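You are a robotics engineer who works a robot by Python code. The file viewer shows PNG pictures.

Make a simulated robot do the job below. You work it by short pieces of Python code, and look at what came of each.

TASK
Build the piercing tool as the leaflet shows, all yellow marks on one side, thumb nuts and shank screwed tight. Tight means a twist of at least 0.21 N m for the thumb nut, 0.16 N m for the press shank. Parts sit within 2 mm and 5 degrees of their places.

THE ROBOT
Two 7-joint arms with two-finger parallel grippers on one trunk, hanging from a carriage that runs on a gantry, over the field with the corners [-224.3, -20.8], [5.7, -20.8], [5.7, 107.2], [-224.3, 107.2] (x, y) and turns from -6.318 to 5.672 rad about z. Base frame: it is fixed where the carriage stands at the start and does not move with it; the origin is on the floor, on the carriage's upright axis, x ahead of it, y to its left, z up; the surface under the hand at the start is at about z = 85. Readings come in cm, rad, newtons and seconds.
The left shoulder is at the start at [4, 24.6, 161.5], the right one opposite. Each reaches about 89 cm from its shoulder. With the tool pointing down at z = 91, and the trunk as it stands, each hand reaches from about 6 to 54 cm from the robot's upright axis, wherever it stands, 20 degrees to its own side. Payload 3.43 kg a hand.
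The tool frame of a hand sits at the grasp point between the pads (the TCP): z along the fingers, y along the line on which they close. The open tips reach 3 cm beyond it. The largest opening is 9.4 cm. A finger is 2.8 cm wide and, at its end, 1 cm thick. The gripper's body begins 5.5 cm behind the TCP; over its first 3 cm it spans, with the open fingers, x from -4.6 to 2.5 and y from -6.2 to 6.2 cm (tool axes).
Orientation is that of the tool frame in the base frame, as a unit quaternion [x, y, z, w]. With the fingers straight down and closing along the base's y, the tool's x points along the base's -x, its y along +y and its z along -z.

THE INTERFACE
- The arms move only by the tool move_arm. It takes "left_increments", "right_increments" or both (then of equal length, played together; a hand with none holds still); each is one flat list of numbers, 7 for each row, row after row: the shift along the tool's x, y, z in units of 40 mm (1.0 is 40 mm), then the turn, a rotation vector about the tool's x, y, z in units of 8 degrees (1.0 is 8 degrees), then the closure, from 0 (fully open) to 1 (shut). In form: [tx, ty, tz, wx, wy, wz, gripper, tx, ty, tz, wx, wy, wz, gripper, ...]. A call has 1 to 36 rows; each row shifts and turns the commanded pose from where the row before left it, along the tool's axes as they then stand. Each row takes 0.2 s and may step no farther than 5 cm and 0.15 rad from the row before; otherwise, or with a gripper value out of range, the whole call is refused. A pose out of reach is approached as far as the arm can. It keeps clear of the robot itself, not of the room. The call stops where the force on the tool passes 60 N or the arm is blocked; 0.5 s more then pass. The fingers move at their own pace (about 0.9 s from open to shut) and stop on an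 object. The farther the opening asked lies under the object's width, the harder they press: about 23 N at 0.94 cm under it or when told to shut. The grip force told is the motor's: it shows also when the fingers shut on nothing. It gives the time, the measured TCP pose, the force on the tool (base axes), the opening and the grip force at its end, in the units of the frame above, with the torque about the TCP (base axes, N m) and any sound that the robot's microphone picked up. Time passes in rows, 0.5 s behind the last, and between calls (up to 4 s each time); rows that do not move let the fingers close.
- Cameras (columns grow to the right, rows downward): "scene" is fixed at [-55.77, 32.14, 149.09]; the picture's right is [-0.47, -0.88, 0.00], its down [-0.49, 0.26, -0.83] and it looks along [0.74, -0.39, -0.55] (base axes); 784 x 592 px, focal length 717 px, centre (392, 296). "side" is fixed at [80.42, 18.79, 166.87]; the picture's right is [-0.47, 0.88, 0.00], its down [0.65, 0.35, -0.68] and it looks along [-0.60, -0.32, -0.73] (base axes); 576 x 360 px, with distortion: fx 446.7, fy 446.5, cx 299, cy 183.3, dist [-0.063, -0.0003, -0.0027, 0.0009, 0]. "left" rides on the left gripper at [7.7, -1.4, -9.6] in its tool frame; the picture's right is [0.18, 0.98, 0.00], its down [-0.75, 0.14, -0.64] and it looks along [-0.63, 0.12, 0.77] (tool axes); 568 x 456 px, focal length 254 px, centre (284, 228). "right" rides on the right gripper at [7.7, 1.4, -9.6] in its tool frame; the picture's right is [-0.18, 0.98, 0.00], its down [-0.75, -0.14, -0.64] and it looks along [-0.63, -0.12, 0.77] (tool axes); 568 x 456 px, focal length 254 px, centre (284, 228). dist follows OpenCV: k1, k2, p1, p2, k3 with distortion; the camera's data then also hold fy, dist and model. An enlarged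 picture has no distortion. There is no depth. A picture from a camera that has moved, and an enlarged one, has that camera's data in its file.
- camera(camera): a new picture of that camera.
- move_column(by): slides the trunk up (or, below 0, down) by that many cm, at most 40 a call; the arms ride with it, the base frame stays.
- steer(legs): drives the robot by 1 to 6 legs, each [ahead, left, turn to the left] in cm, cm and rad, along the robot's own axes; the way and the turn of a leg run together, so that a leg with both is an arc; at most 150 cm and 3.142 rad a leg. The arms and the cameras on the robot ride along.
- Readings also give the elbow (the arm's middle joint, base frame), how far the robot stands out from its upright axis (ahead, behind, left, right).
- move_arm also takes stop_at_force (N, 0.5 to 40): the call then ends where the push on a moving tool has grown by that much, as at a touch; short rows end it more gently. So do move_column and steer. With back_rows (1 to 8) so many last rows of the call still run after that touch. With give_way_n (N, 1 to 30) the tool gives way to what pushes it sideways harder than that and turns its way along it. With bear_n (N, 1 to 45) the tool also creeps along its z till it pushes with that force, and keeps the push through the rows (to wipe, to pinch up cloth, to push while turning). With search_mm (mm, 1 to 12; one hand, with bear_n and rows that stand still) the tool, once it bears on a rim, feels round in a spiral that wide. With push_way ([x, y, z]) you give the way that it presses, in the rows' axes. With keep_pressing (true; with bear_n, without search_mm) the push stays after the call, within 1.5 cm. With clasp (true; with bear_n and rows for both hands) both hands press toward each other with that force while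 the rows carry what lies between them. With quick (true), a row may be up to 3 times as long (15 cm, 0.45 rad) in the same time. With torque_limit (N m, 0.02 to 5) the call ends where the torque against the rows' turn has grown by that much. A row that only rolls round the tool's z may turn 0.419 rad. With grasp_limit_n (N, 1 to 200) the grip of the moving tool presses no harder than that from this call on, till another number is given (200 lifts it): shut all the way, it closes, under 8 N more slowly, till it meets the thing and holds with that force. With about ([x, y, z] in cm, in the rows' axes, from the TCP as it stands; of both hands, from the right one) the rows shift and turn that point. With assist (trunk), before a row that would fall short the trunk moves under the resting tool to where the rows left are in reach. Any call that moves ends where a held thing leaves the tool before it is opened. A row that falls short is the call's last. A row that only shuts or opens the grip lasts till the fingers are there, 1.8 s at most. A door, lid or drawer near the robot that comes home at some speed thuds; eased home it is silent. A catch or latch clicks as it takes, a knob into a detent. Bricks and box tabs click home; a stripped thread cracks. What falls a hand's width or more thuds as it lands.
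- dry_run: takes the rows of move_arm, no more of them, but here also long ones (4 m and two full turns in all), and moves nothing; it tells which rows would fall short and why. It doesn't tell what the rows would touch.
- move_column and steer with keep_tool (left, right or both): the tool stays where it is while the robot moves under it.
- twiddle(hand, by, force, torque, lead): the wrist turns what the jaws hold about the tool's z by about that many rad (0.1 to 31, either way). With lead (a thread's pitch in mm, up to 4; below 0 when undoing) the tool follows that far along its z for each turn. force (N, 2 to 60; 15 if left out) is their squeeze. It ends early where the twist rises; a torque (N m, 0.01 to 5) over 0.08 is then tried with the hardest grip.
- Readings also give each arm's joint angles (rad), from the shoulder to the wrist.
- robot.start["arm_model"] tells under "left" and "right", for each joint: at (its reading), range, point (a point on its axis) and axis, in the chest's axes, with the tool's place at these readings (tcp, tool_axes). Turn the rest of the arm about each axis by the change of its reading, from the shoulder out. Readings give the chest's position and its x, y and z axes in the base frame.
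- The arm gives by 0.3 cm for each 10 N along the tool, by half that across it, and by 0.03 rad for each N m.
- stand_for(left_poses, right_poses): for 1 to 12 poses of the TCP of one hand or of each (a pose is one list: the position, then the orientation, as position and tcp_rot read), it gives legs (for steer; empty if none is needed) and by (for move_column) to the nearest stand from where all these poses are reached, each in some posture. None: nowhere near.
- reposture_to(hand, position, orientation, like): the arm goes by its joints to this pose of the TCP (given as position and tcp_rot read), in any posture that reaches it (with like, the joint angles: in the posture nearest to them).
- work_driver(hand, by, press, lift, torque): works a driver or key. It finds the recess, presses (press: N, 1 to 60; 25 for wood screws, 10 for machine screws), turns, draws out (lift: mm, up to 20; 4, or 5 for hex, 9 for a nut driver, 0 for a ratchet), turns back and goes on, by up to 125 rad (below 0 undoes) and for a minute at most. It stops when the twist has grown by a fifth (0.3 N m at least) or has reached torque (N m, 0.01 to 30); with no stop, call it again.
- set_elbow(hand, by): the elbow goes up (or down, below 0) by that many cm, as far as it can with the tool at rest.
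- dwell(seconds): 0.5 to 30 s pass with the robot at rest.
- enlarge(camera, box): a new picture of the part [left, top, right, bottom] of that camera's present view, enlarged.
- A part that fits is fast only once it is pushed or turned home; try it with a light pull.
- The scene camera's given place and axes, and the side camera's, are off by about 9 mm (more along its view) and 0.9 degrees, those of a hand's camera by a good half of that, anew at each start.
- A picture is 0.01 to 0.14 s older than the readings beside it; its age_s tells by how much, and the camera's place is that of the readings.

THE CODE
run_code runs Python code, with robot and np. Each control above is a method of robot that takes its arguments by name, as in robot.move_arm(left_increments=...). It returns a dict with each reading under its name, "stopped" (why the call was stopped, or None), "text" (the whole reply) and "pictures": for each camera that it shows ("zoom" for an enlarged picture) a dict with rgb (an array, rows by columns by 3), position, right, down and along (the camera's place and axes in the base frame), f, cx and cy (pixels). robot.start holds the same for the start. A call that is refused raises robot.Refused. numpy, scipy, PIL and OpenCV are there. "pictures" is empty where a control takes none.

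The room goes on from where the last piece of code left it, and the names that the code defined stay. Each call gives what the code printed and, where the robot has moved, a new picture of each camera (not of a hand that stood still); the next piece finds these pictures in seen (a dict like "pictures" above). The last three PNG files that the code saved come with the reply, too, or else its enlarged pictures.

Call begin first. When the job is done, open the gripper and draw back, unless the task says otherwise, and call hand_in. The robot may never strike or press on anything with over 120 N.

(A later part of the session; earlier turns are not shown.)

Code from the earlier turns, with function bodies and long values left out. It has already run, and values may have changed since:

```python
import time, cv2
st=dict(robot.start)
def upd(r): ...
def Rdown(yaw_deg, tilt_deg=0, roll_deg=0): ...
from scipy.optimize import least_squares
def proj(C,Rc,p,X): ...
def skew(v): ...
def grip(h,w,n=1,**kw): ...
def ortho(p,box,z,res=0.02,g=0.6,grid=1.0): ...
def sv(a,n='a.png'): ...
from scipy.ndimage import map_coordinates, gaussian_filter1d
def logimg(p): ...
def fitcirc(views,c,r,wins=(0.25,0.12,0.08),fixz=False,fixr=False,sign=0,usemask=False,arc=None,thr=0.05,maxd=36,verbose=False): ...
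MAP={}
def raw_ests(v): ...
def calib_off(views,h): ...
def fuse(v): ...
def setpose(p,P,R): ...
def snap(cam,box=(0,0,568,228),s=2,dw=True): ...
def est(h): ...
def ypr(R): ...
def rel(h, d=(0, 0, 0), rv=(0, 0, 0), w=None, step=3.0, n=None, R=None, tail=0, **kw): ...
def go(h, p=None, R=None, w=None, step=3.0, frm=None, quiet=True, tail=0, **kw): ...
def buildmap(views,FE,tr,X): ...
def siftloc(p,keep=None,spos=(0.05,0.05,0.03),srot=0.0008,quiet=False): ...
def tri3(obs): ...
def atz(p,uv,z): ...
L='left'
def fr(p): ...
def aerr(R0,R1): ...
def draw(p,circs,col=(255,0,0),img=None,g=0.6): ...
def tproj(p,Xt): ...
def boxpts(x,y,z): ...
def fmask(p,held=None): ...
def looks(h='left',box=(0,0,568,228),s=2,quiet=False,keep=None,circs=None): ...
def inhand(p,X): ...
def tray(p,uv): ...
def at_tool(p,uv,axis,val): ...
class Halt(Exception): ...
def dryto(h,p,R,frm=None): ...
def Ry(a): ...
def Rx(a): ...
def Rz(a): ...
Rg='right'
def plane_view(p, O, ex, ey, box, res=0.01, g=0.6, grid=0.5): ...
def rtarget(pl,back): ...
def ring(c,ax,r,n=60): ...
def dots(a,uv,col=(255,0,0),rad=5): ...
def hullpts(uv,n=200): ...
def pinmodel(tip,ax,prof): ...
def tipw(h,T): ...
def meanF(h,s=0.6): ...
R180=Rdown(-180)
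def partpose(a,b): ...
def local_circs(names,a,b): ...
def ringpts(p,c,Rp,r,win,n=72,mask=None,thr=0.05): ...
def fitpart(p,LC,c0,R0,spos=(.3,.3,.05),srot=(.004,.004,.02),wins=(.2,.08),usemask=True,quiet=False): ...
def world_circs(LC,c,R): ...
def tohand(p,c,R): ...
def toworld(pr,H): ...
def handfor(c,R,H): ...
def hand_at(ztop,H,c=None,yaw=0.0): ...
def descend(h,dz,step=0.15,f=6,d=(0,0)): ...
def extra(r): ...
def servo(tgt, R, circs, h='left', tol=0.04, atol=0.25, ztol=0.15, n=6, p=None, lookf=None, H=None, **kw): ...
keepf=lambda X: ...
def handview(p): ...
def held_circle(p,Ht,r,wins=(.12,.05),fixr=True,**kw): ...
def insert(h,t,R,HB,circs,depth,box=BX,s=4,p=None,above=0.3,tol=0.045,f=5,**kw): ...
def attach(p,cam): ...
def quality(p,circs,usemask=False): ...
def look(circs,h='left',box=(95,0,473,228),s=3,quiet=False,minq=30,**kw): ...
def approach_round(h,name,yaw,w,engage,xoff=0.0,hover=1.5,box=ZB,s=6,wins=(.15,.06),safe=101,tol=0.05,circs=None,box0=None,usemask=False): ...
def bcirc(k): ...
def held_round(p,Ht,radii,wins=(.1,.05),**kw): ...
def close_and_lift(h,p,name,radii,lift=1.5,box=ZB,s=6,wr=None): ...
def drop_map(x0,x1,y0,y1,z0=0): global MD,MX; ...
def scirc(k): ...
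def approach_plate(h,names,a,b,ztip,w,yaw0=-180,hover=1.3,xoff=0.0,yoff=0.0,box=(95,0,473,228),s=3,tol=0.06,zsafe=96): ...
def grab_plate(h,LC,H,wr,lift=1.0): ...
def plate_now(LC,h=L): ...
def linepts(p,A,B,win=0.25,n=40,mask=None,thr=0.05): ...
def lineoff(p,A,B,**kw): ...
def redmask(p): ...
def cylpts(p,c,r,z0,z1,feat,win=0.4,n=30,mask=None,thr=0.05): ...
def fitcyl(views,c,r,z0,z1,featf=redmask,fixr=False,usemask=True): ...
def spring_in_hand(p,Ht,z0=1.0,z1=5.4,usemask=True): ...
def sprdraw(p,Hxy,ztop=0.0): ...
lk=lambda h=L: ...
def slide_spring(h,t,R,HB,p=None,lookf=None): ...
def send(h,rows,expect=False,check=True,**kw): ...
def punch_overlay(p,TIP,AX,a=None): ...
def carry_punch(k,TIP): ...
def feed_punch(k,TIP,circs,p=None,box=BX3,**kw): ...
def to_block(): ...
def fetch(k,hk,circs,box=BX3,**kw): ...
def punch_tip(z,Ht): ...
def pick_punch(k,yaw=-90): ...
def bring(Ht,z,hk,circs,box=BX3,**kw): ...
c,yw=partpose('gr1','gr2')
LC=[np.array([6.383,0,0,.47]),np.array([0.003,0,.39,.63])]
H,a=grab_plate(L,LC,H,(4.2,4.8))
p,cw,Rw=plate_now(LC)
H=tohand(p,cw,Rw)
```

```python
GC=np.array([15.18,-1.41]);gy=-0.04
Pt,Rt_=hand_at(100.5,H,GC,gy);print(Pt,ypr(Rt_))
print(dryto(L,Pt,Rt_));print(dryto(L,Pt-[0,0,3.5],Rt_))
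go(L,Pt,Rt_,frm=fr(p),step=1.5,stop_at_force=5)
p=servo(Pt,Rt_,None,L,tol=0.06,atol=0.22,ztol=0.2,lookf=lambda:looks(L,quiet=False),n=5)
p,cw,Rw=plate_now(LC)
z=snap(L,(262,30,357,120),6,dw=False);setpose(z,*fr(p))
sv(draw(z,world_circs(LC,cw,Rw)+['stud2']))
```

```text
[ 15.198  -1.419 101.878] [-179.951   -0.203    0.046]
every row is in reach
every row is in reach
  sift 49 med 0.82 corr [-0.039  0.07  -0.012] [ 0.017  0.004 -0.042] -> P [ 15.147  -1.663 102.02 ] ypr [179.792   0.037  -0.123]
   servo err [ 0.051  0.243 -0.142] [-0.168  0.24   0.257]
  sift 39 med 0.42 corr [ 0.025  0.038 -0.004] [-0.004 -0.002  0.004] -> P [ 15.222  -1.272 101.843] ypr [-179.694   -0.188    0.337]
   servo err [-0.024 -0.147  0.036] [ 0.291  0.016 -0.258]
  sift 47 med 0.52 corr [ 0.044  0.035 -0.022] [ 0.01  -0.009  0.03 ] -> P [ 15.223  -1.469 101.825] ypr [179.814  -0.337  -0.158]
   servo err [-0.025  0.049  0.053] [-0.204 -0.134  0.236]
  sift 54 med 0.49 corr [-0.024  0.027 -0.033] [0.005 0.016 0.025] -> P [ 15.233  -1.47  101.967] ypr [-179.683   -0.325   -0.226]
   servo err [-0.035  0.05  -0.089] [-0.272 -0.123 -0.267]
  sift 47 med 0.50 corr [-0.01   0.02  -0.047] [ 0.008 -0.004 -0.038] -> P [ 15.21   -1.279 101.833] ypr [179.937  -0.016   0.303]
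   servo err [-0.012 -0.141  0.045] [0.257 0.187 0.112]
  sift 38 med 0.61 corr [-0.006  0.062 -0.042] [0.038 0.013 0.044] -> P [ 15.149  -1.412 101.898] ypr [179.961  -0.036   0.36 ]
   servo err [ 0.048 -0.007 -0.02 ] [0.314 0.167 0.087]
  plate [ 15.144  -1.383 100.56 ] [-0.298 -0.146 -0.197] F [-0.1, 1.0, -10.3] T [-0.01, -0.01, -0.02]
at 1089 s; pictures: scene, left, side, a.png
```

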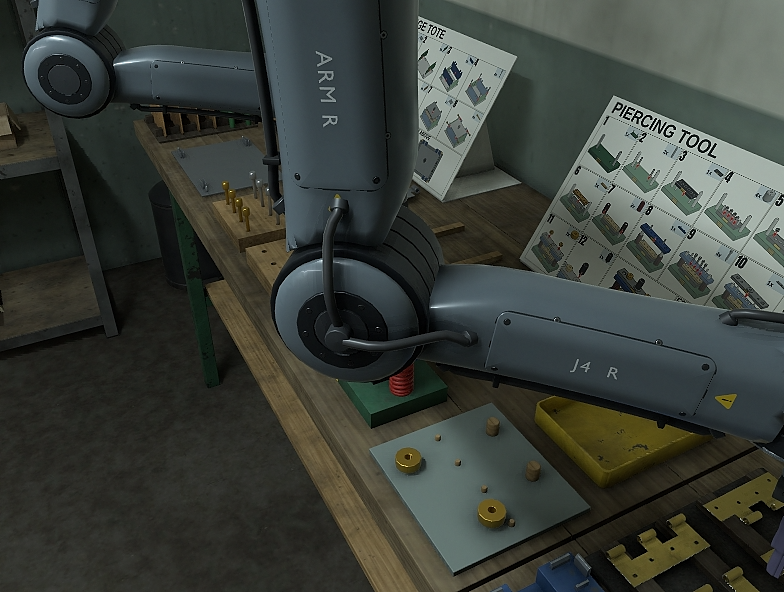

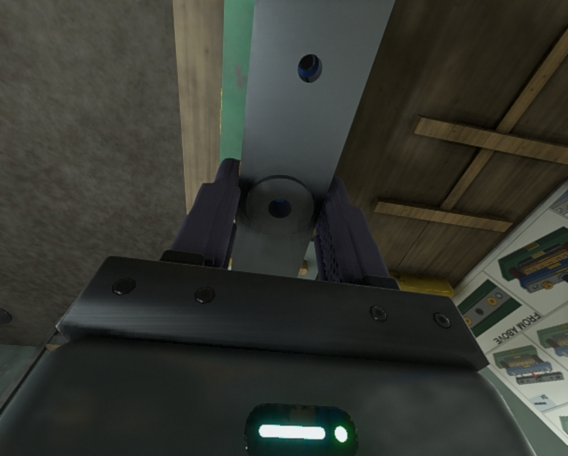

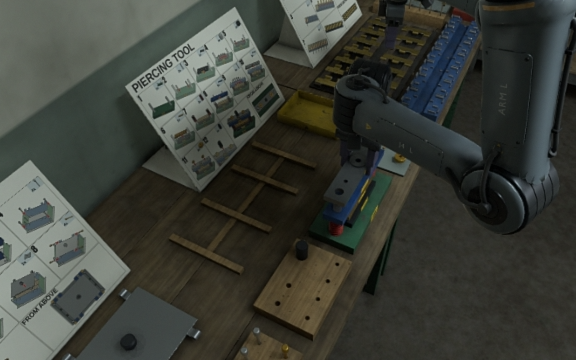

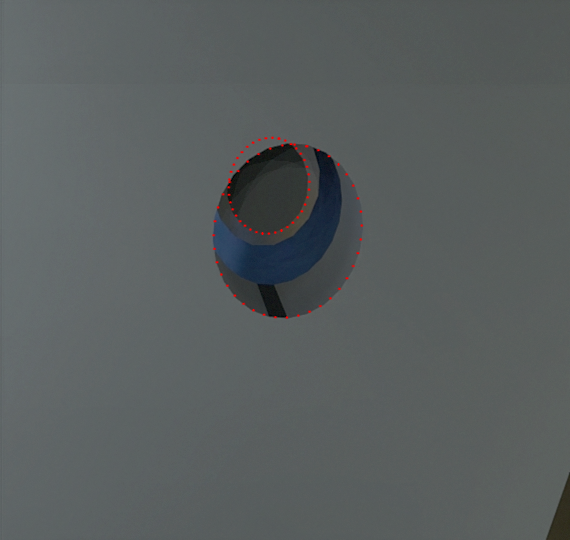

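```python
r,P,Rt=descend(L,1.8,0.1,f=5,d=(0.03,-0.02))
p,cw,Rw=plate_now(LC)
z=snap(L,(262,30,357,120),6,dw=False);setpose(z,*fr(p))
sv(draw(z,world_circs(LC,cw,Rw)+['stud2']))
```

```text
down: stop False P [ 15.052  -1.562 100.33 ] ypr [-179.981   -0.054    0.297] F [  0.2   0.  -10.5] T [0.02, 0.01, -0.02]
  plate [15.069 -1.487 98.881] [-0.227 -0.173 -0.114] F [0.3, 0.6, -11.3] T [-0.01, -0.01, 0.01]
at 1094 s; pictures: scene, left, side, a.png
```

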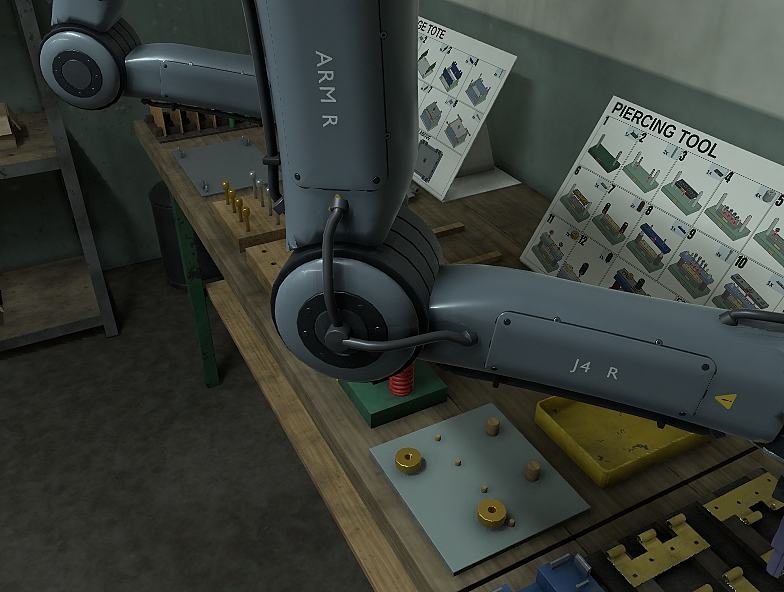

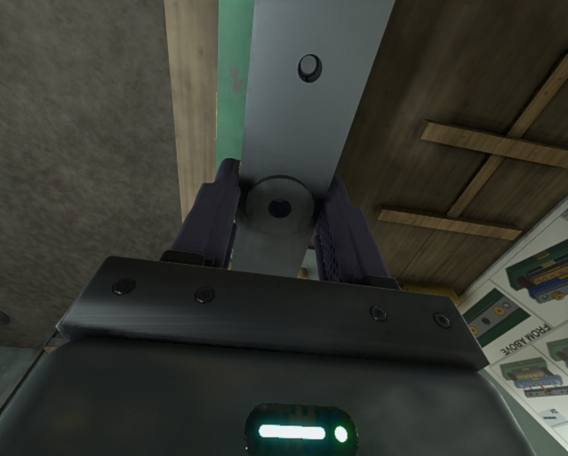

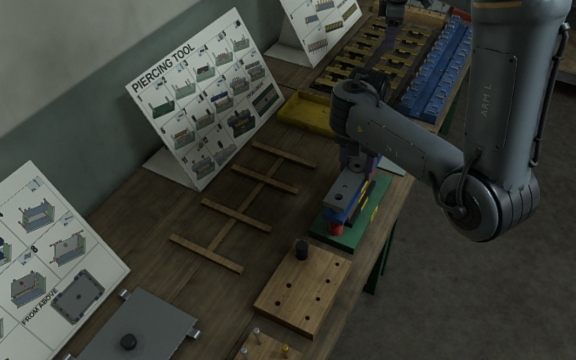

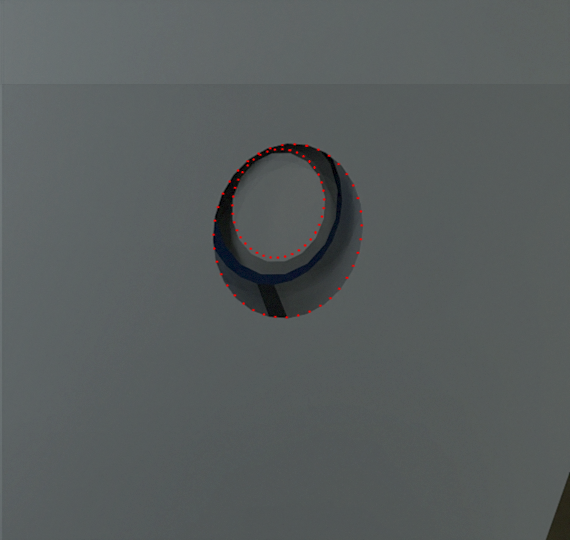

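```python
r,P,Rt=descend(L,0.8,0.1,f=5,d=(0.09,0.06))
p,cw,Rw=plate_now(LC)
if not r['stopped']:
    e=GC-cw[:2];e=e*(np.hypot(*e)>0.04)
    r,P,Rt=descend(L,cw[2]-97.2+0.15,0.07,f=7,d=e)
    p,cw,Rw=plate_now(LC)
z=snap(L,(262,30,357,120),6,dw=False);setpose(z,*fr(p))
sv(draw(z,world_circs(LC,cw,Rw)+['stud2']))
```

```text
down: stop False P [15.26  -1.354 99.375] ypr [179.897   0.012   0.324] F [-0.3  0.1 -9.9] T [-0.02, 0.02, -0.04]
  plate [15.227 -1.354 97.913] [-0.265 -0.179 -1.218] F [0.8, -0.7, -8.6] T [-0.02, 0.02, -0.02]
  down: stop False P [15.176 -1.397 98.689] ypr [179.985  -0.129   0.405] F [-0.3 -0.2 -4.3] T [-0.03, 0.05, 0.0]
  plate [15.161 -1.393 97.265] [-0.35  -0.059 -1.022] F [-0.3, -0.4, -3.3] T [-0.02, 0.06, -0.01]
at 1101 s; pictures: scene, left, side, a.png
```

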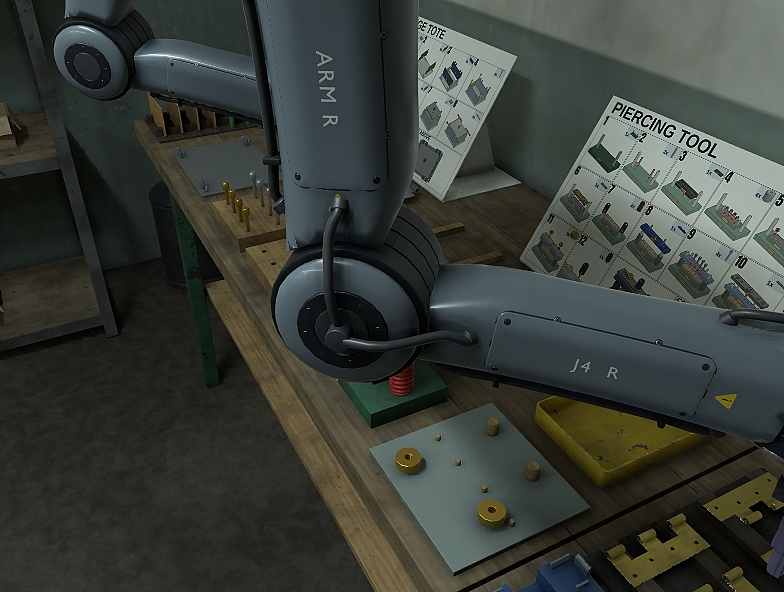

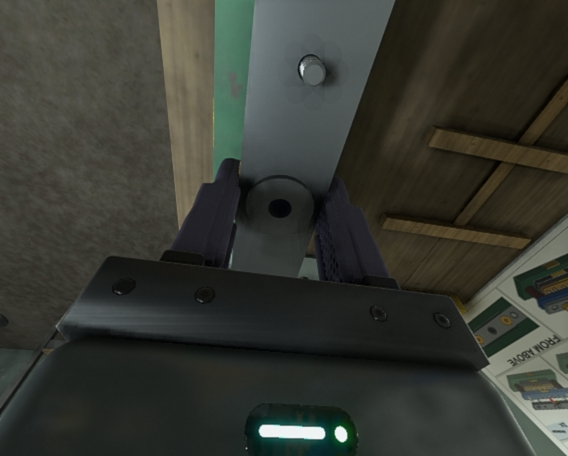

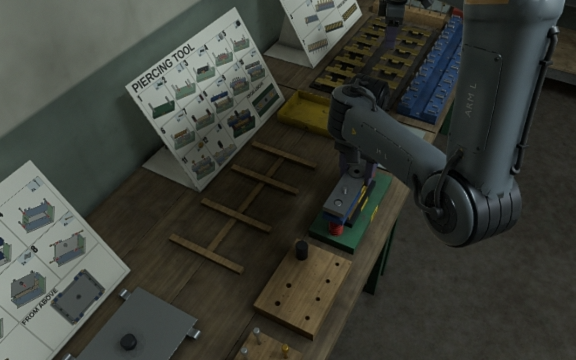

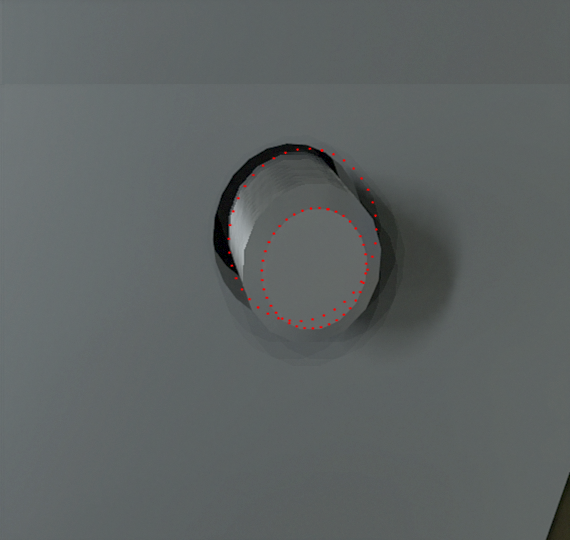

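```python
r,P,Rt=descend(L,0.14,0.05,f=6)
grip(L,6.0,2);print(meanF(L))
rel(L,(0,0,3),step=.6,stop_at_force=4);rel(L,(0,0,2.5),step=1)
V=[looks(L,box=(95,0,473,228),s=3)]
go(L,[15,-6.5,105],Rdown(-100),w=4.2); V.append(looks(L,box=(30,0,530,228),s=3))
for c in ([15.18,-1.41,97.6,.63],[15.18,-1.41,97.6,1.8],[24.78,-1.4,97.2,.93],[5.59,-1.4,97.2,.93],MAP['stud1'],MAP['stud2']):
    print(c,fitcirc(V,c[:3],c[3],wins=(.15,.06),fixr=True,usemask=True))
C4=[np.array(c) for c in ([15.18,-1.41,97.6,.63],[15.18,-1.41,97.6,1.8],[24.78,-1.4,97.2,.93],[5.59,-1.4,97.2,.93],MAP['stud1'],MAP['stud2'])]
sv(draw(V[0],C4));sv(draw(V[1],C4),'b.png')
```

```text
down: stop False P [15.176 -1.397 98.685] ypr [179.988  -0.133   0.403] F [0.2 0.  0.4] T [-0.02, 0.06, 0.02]
[-0.5  0.  -0.1]
  sift 13 med 0.40 corr [-0.02   0.015 -0.009] [-0.003  0.003 -0.027] -> P [ 15.154  -1.347 103.753] ypr [-179.925    0.008    0.281]
  sift 166 med 0.34 corr [ 0.037  0.025 -0.037] [-0.018 -0.026  0.037] -> P [ 15.148  -6.479 104.972] ypr [-100.168   -0.085   -0.367]
[15.18, -1.41, 97.6, 0.63] (array([15.187, -1.385, 97.648,  0.63 ]), (144, 144, 0.0035))
[15.18, -1.41, 97.6, 1.8] (array([15.178, -1.391, 97.611,  1.8  ]), (137, 137, 0.0076))
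[24.78, -1.4, 97.2, 0.93] (array([24.755, -1.404, 97.258,  0.93 ]), (71, 72, 0.0033))
[5.59, -1.4, 97.2, 0.93] (array([ 5.619, -1.363, 97.259,  0.93 ]), (69, 72, 0.0027))
[ 8.774 -1.412 98.654  0.295] (None, None)
[21.567 -1.43  98.654  0.295] (array([21.57 , -1.424, 98.691,  0.295]), (71, 99, 0.0052))
at 1111 s; pictures: scene, left, side, a.png, b.png
```

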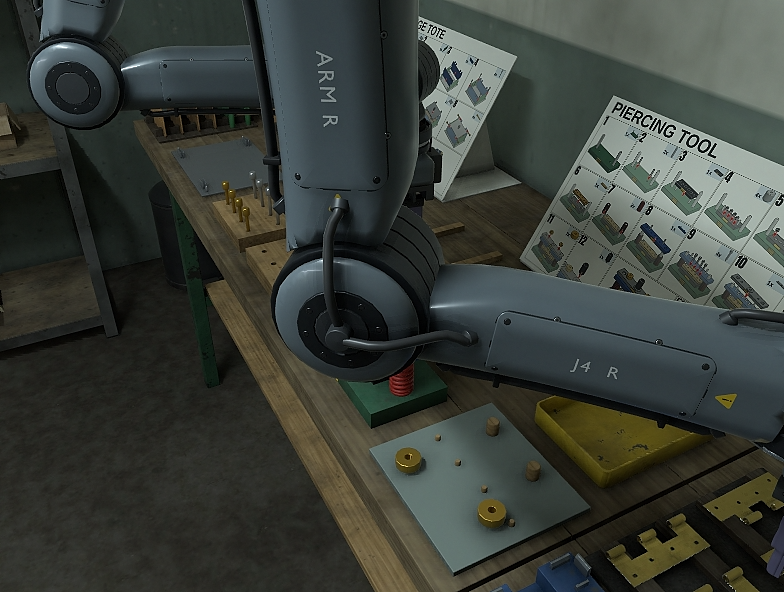

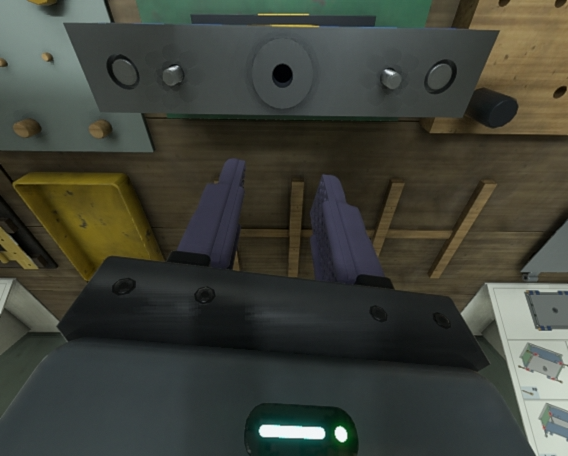

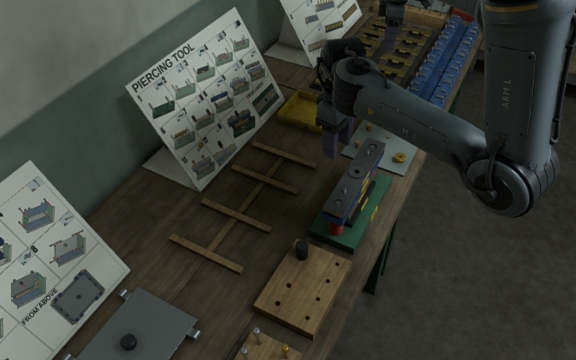

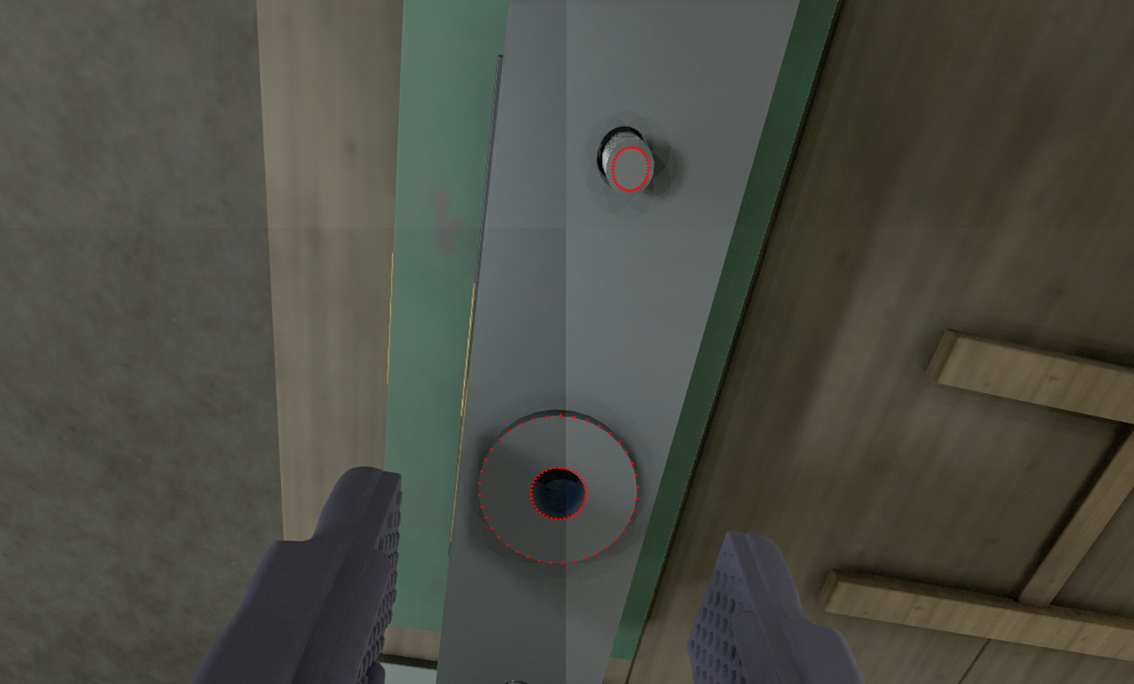

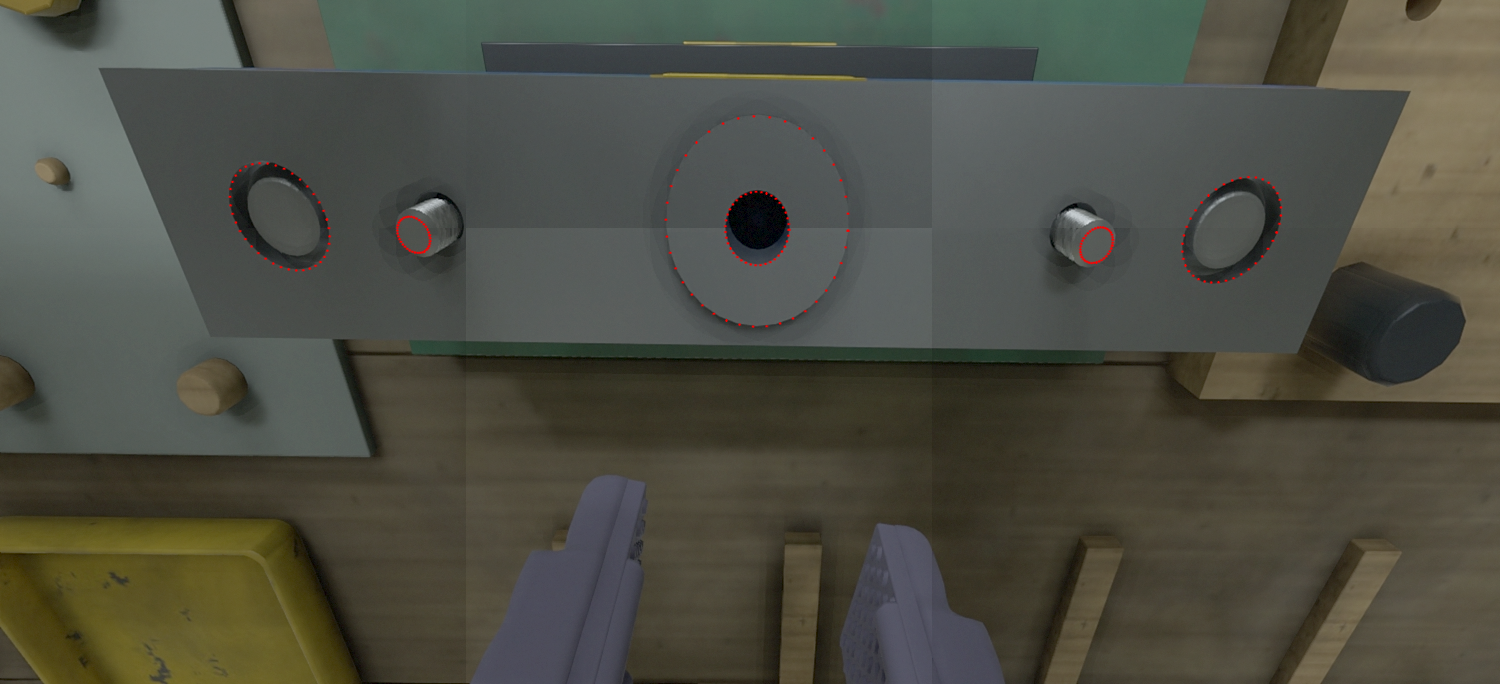

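```python
MAP['boss_h']=np.array([15.187,-1.385,97.64,.63]);MAP['boss']=np.array([15.18,-1.39,97.62,1.8])
MAP['GA']=np.array([5.619,-1.363,97.258,.93]);MAP['GB']=np.array([24.755,-1.404,97.258,.93])
for y in (-180,-150,-120,-90):
    print('L n1',y,dryto(L,[-4.9,3.34,96],Rdown(y))[:200],'|',dryto(L,[-4.9,3.34,89],Rdown(y))[:200])
for y in (-90,-45,0):
    print('R n2',y,dryto(Rg,[-15.6,-.8,89],Rdown(y))[:200])
    print('R s1',y,dryto(Rg,[8.8,-1.4,101],Rdown(y))[:200])
    print('R s2',y,dryto(Rg,[21.6,-1.4,101],Rdown(y))[:200])
for h in (L,Rg):
    m=robot.start['arm_model'][h];print(h,st[h+'_joint angles'],[j['range'] for j in m['joints']] if 'joints' in m else m)
```

```text
L n1 -180 every row is in reach | every row is in reach
L n1 -150 every row is in reach | every row is in reach
L n1 -120 every row is in reach | every row is in reach
L n1 -90 every row is in reach | every row is in reach
R n2 -90 every row is in reach
R s1 -90 right hand would fall short: row 17 (row 17: the arm would meet the other arm; short by 1.9 cm and 0.017 rad; the last pose is in reach with the trunk moved by -5.0 cm; with assist the robot looks for
R s2 -90 right hand would fall short: row 16, 17, 18, 19, 20, 21 (row 16: the arm would meet the other arm; short by 0.5 cm and 0.0 rad; the last pose is in reach with the trunk moved by -35.0 cm; with assist 
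R n2 -45 every row is in reach
R s1 -45 right hand would fall short: row 17 (row 17: the arm would meet the other arm; short by 1.9 cm and 0.017 rad; the last pose is in reach with the trunk moved by -5.0 cm; with assist the robot looks for
R s2 -45 right hand would fall short: row 16, 17, 18, 19, 20, 21 (row 16: the arm would meet the other arm; short by 0.5 cm and 0.0 rad; the last pose is in reach with the trunk moved by -35.0 cm; with assist 
R n2 0 every row is in reach
R s1 0 right hand would fall short: row 17 (row 17: the arm would meet the other arm; short by 2.1 cm and 0.052 rad; the last pose is in reach with the trunk moved by -5.0 cm; with assist the robot looks for
R s2 0 right hand would fall short: row 16, 17, 18, 19, 20, 21 (row 16: the arm would meet the other arm; short by 0.5 cm and 0.017 rad; the last pose is in reach with the trunk moved by -35.0 cm; with assis
left [-0.374, 0.073, -0.333, 2.03, -0.552, -1.663, 0.71] {'at': [0.04712, -0.00419, -0.23806, 1.72962, 0.03456, -1.7764, 0.20403], 'range': [[-1.15192, 2.96706], [-0.40143, 2.56563], [-2.56563, 2.56563], [0.03491, 2.51327], [-1.46608, 1.46608], [-2.00713, 2.00713], [-3.00197, 3.00197]], 'point': [[4.0, 17.32, 0.0], [4.0, 24.62, 0.0], [4.48, 24.58, -10.15], [8.63, 23.74, -33.69], [36.17, 17.04, -30.98], [43.67, 15.49, -29.38], [43.67, 15.49, -34.88]], 'axis': [[0.0, -1.0, 0.0], [0.9989, 0.0, 0.0471], [-0.0471, 0.0041, 0.9989], [-0.2357, -0.9718, -0.0071], [-0.2, 0.0414, 0.9789], [-0.2028, -0.9792, 0.0], [-0.0001, 0.0, 1.0]], 'slides': [False, False, False, False, False, False, False], 'tcp': [43.67, 15.49, -48.38], 'tool_axes': [[-1.0, 0.0001, -0.0001], [0.0001, 1.0, 0.0], [0.0001, 0.0, -1.0]]}
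right [-0.07, -0.051, 0.684, 1.648, -0.449, -1.555, -0.583] {'at': [0.28309, 0.0637, 0.22009, 1.43815, -0.00873, -1.72805, -0.22026], 'range': [[-1.15192, 2.96706], [-0.40143, 2.56563], [-2.56563, 2.56563], [0.03491, 2.51327], [-1.46608, 1.46608], [-2.00713, 2.00713], [-3.00197, 3.00197]], 'point': [[4.0, -17.32, 0.0], [4.0, -24.62, 0.0], [6.83, -25.26, -9.74], [16.36, -27.46, -31.57], [44.06, -33.91, -30.22], [51.6, -35.6, -29.0], [51.6, -35.6, -34.5]], 'axis': [[0.0, -1.0, 0.0], [-0.9602, 0.0, -0.2793], [0.2788, -0.0636, -0.9582], [-0.227, -0.9739, -0.0014], [0.1529, -0.0343, -0.9877], [-0.2186, -0.9758, 0.0], [0.0, 0.0, -1.0]], 'slides': [False, False, False, False, False, False, False], 'tcp': [51.6, -35.6, -48.0], 'tool_axes': [[-1.0, 0.0, 0.0], [0.0, 1.0, 0.0], [0.0, 0.0, -1.0]]}
at 1111 s; pictures: scene, side
```

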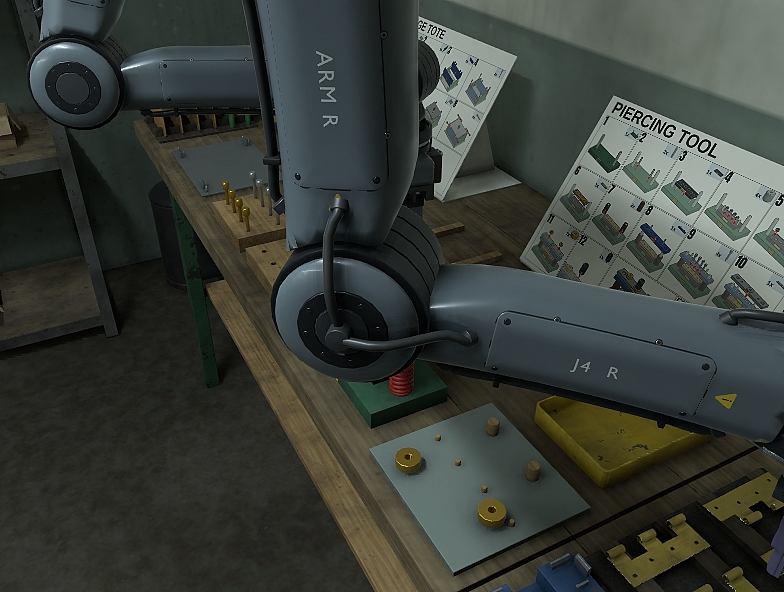

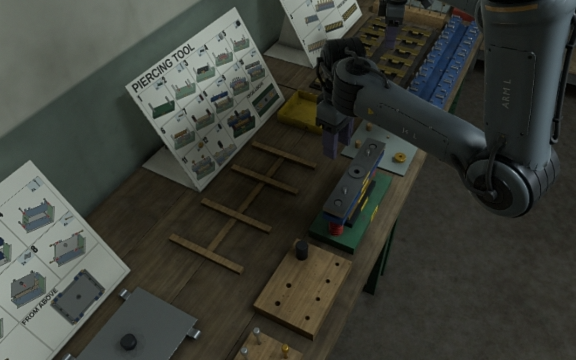

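```python
go(L,[2,-3,105],Rdown(-100),w=4.4)
go(L,[-4.9,3.34,103],Rdown(-100))
V=[looks(L,box=(0,0,568,228),s=2)]
go(L,[-4.9,3.34,94],Rdown(-100),step=1.5,stop_at_force=5)
p=looks(L);z=snap(L,(237,110,331,200),6,dw=False);setpose(z,*fr(p))
sv(draw(z,['n1']));print(st['left_joint angles'])
```

```text
sift 29 med 0.47 corr [ 0.03  -0.026 -0.011] [-0.003 -0.001  0.006] -> P [ -4.849   3.545 102.933] ypr [-100.2     -0.112    0.076]
  sift 16 med 0.65 corr [ 0.017 -0.015  0.031] [-0.003  0.011  0.039] -> P [-5.016  3.13  94.101] ypr [-100.146   -0.092    0.097]
[0.052, 0.054, -1.229, 1.422, -0.349, -1.379, 1.396]
at 1119 s; pictures: scene, left, side, a.png
```

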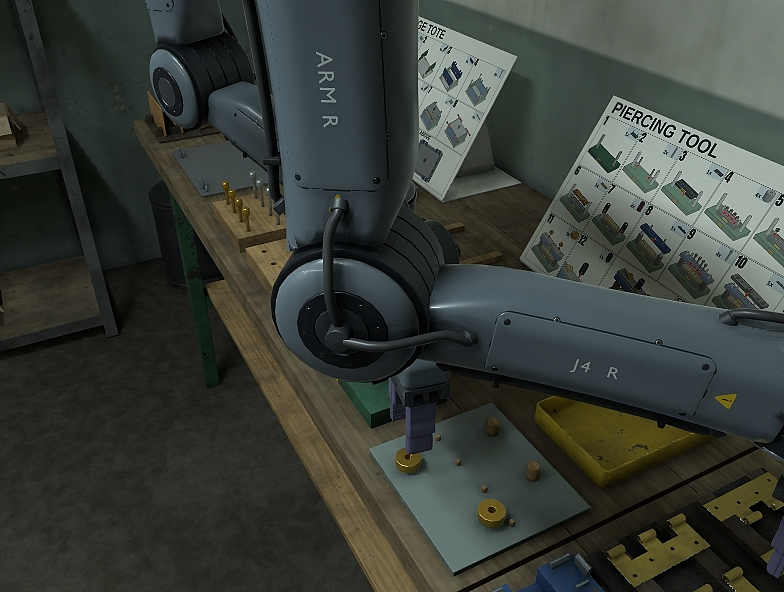

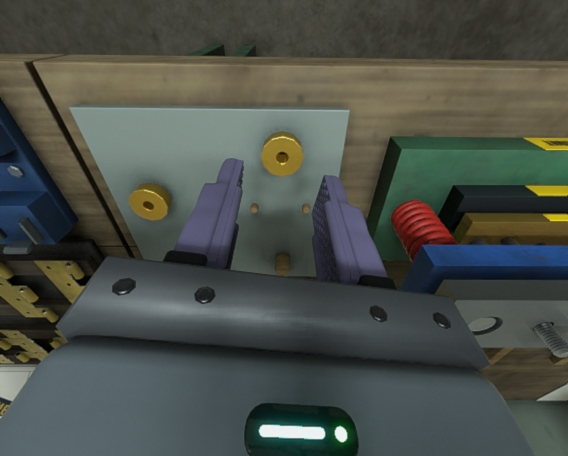

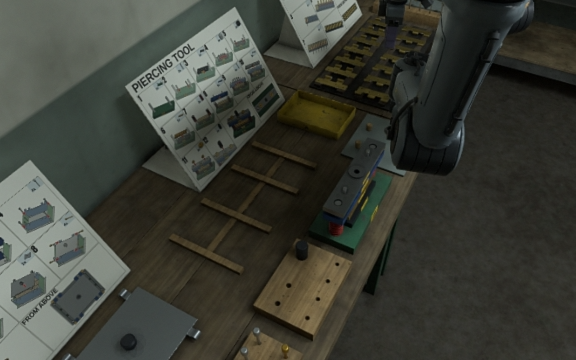

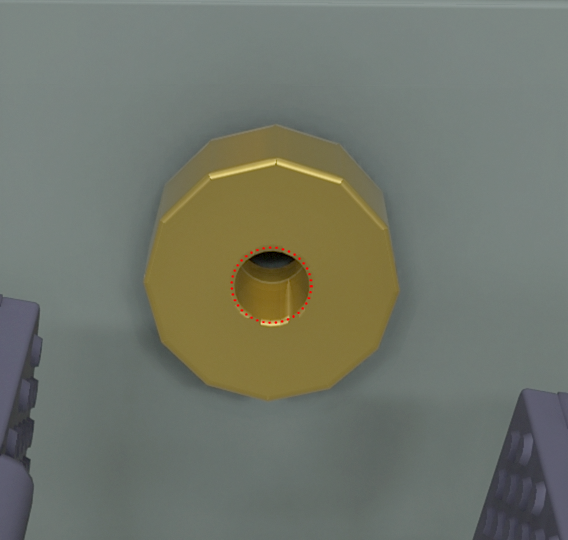

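```python
print(fitcirc([V[0],z],MAP['n1'][:3],.46,wins=(.1,.05)))
x,q=fitcirc([z],MAP['n1'][:3],.46,wins=(.1,.05),fixz=True);print(x,q)
def poly12(z,c,rr=(1.25,1.75),n=360):
    th=np.arange(n)*2*np.pi/n;rs=np.arange(rr[0],rr[1],.005)
    X=np.stack([c[0]+rs[None]*np.cos(th)[:,None],c[1]+rs[None]*np.sin(th)[:,None],np.full((n,len(rs)),c[2])],-1)
    uv=proj(z['C'],z['R'],z,X.reshape(-1,3)).reshape(n,-1,2).astype(np.float32)
    a=cv2.remap(logimg(z).astype(np.float32),uv[...,0],uv[...,1],cv2.INTER_LINEAR)
    return th,rs,a
th,rs,a=poly12(z,x[:3])
f=a[...,0]-a[...,2];g=-gaussian_filter1d(f,2,axis=1,order=1,mode='nearest');r=rs[g.argmax(1)]
ok=np.sin(th)<-0.2
def fit12(th,r,ok):
    best=None
    for ph in np.radians(np.arange(0,30,3)):
        def res(y): 
            d=(th[ok]-y[0]+np.pi/12)%(np.pi/6)-np.pi/12
            return r[ok]-y[1]/np.cos(d)-y[2]*np.cos(th[ok])-y[3]*np.sin(th[ok])
        s=least_squares(res,[ph,np.median(r[ok]),0,0],loss='cauchy',f_scale=.01)
        if best is None or s.cost<best.cost: best=s
    return np.degrees(best.x[0])%30,best.x[1:],np.median(abs(best.fun))
print(fit12(th,r,ok))
sv(ortho(z,(-7,-2.8,1.2,5.4),x[2],res=0.008))
```

```text
(array([-4.896,  3.406, 87.442,  0.43 ]), (135, 142, 0.0026))
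[-4.894  3.325 87.265  0.437] (69, 69, 0.0012)
(np.float64(13.531470383628447), array([ 1.448, -0.001,  0.011]), np.float64(0.00184489819884422))
at 1119 s; pictures: a.png
```

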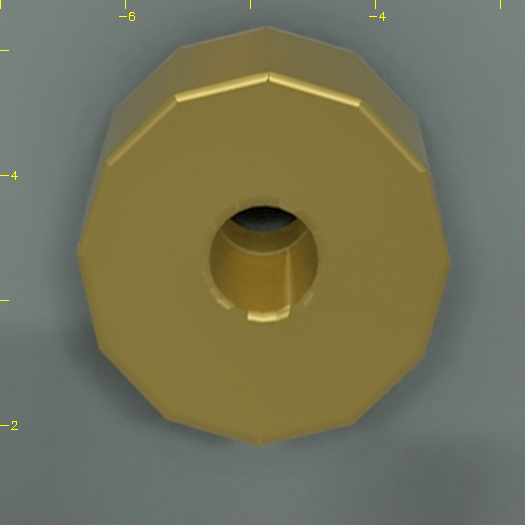

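```python
MAP['n1']=np.array([-4.894,3.328,87.265,.437])
p=approach_round(L,'n1',-106.5,4.4,1.15,safe=None,hover=1.0,wins=(.12,.05),tol=0.05)
print(ypr(p['Rt']))
Ht,a=close_and_lift(L,p,'n1',[.437],wr=(2.7,3.05))
print(meanF(L))
sv(a)
```

```text
servo err [-0.195  0.075  0.024] [ 0.056 -0.266 -0.374]
   servo err [ 0.007 -0.054  0.041] [-0.043 -0.304  0.123]
   servo err [ 0.002 -0.014 -0.03 ] [-0.063 -0.286  0.11 ]
  in hand [-0.013  0.     1.88 ]
[-106.609   -0.021   -0.292]
left t 1125.4 p [-4.9   3.36 89.17] ypr [-106.672    0.368    0.274] F [1.7, 0.2, 3.8] T [0.03, 0.0, 0.0] w 2.94 gf 23.0 stop None
  part 1 circ inl 64/72 corr [-0.047 -0.013 -0.   ] [-0.  0.  0.]
  held [ 0.034 -0.013  1.88 ] was [-0.013  0.     1.88 ] w 2.94
[-0.4  0.4 -1.3]
at 1127 s; pictures: scene, left, side, a.png
```

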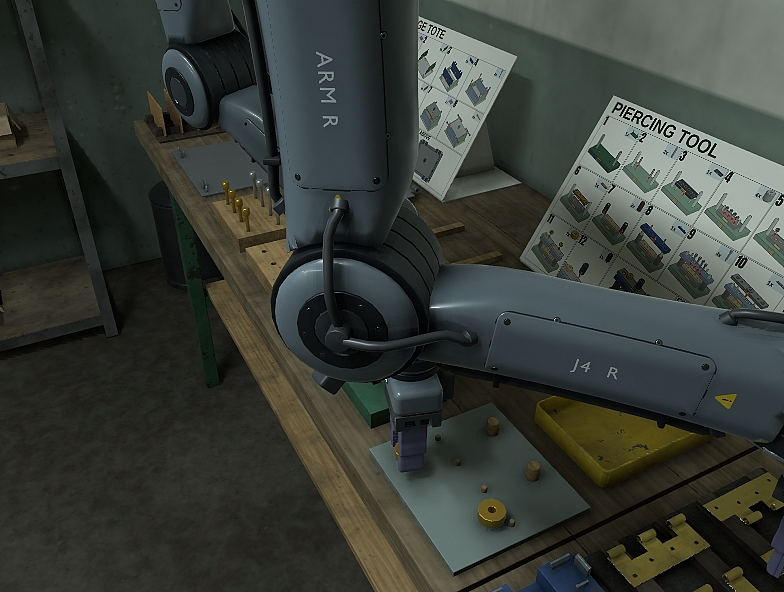

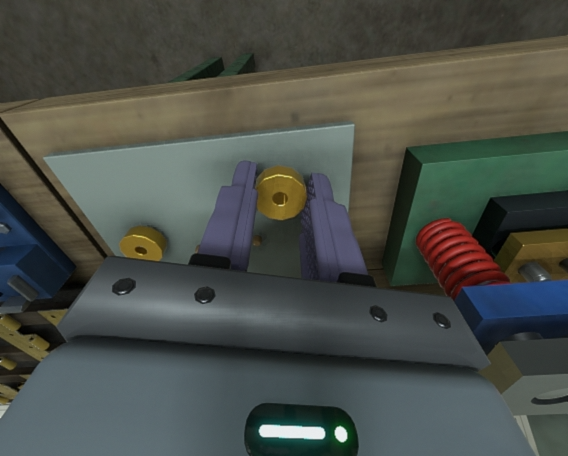

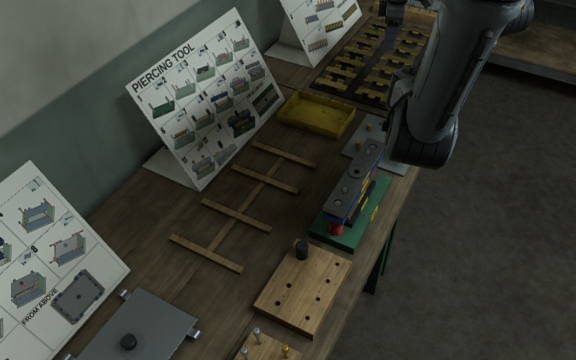

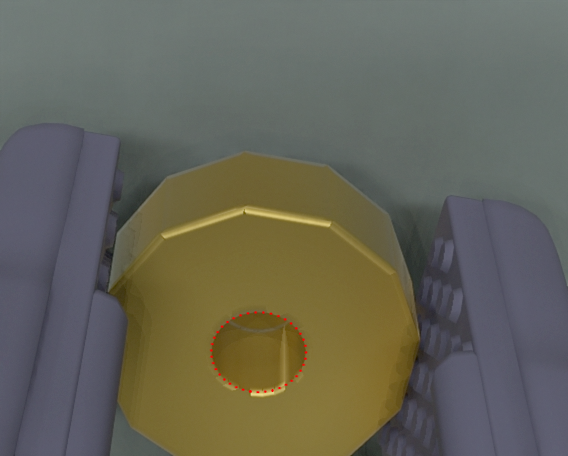

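```python
HB=np.array([Ht[0],Ht[1],Ht[2]+1.5])
P,R=est(L);rel(L,(0,0,105-P[2]),step=1.5,stop_at_force=5)
go(L,[10,-2,105.5],Rdown(-150))
S2=np.array([21.57,-1.424,98.67])
go(L,S2+[0,0,2.5]-R180.apply(HB),R180)
MAP['stud2']=np.r_[S2,.295]
p=look(['GB','stud2'],box=(213,30,355,220),s=4,usemask=True)
print(p['P']+p['Rt'].apply(HB)-S2,st['left_joint angles'],st['chest position'])
z=snap(L,(237,90,331,180),6,dw=False);setpose(z,*fr(p))
sv(draw(p,['GB','stud2']));sv(draw(z,['stud2']),'b.png')
```

```text
loc 2 circles, inl 102/104 corr [-0.018  0.028 -0.006] [ 0.001  0.002 -0.003] -> P [ 21.509  -1.367 104.49 ] ypr [-179.898    0.167   -0.246]
[-0.017  0.084  2.439] [-0.539, -0.049, 0.01, 2.124, -1.152, -1.614, -0.45] [4.76, 19.65, 156.64]
at 1137 s; pictures: scene, left, side, a.png, b.png
```

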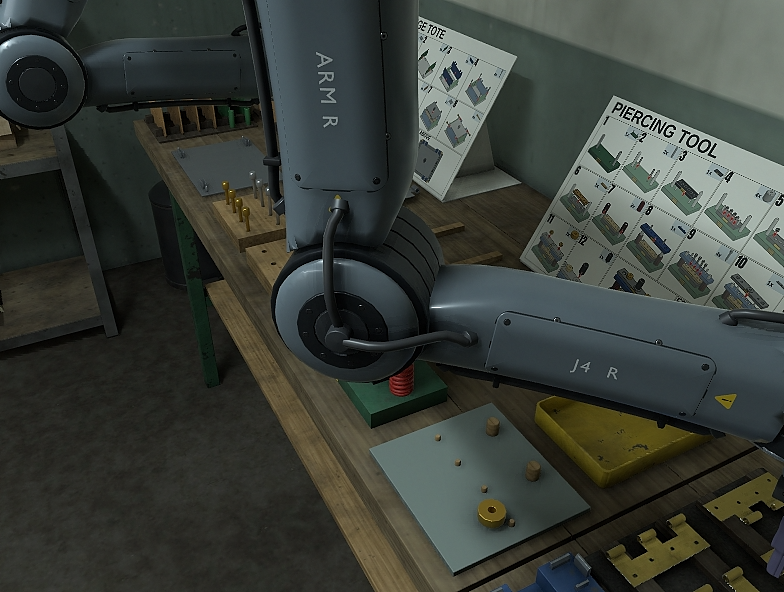

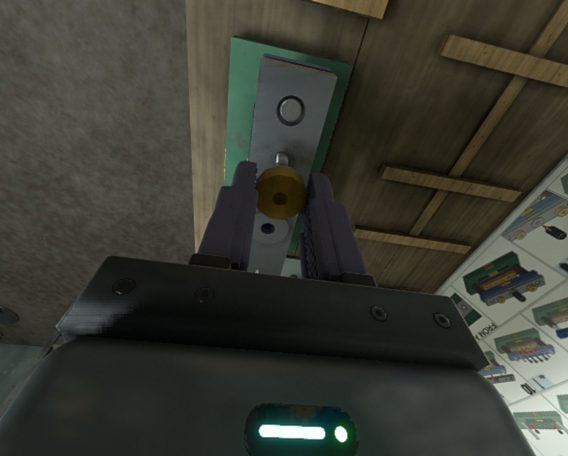

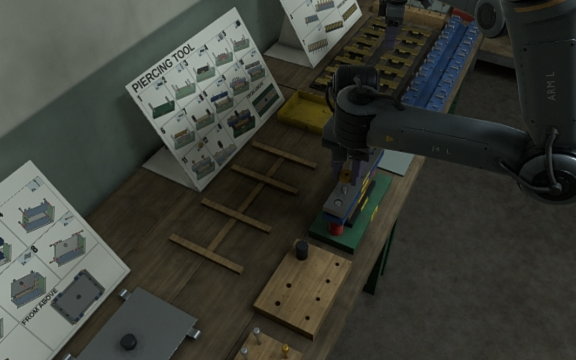

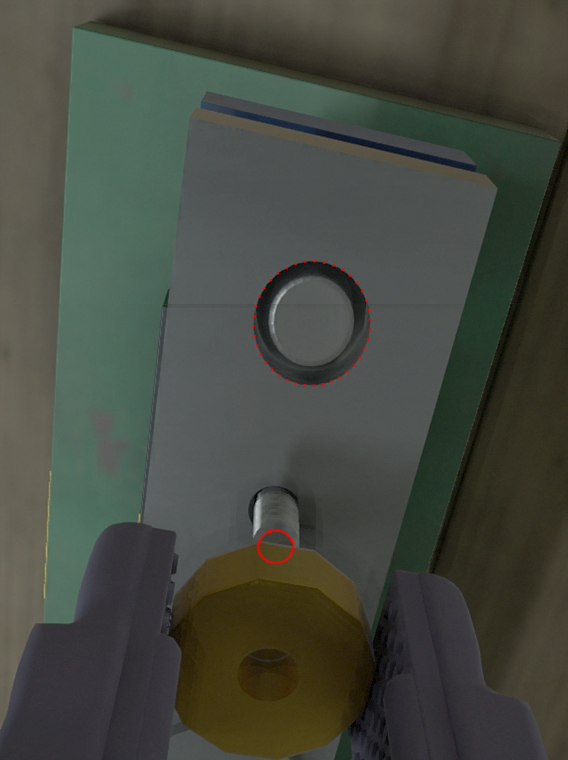

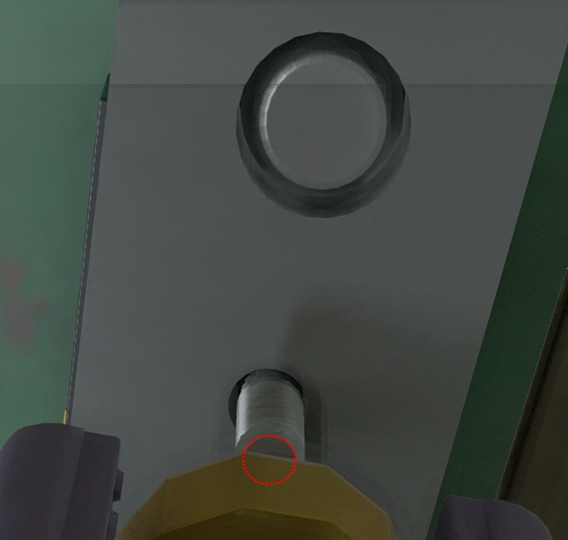

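```python
upd(robot.move_column(by=4,keep_tool='both'));print(st['chest position'],st['left_joint angles'])
BX4=(213,30,355,180)
p=servo(S2+[0,0,0.5],R180,['GB'],L,tol=0.04,atol=0.3,ztol=0.2,H=HB,box=BX4,s=4,usemask=True,n=7)
r,P,Rt=descend(L,1.95,0.08,f=3)
p=look(['GB'],box=BX4,s=4,usemask=True);print('nut bottom rel. stud top',p['P']+p['Rt'].apply(HB)-S2)
z=snap(L,(227,125,341,225),5,dw=False);setpose(z,*fr(p))
sv(draw(z,['stud2']))
```

```text
[4.67, 19.85, 160.67] [-0.457, 0.225, -0.199, 2.0, -1.047, -1.447, -0.243]
   servo err [ 0.02  -0.098 -1.961] [-0.265  0.183 -0.131]
   servo err [-0.017 -0.058 -0.04 ] [-0.196  0.228 -0.164]
   servo err [ 0.007 -0.014 -0.042] [-0.181  0.235 -0.166]
   >> stopped in row 18 (left hand): the force on the 
  down: stop True P [ 21.461  -1.399 101.124] ypr [-179.835    0.25    -0.175] F [ 0.4  0.7 -0.7] T [-0.03, -0.03, 0.0]
  loc 1 circles, inl 72/72 corr [ 0.065 -0.063  0.002] [-0.003 -0.003 -0.003] -> P [ 21.526  -1.462 101.126] ypr [-179.837    0.253   -0.171]
nut bottom rel. stud top [ 0.005 -0.016 -0.924]
at 1147 s; pictures: scene, left, side, a.png
```

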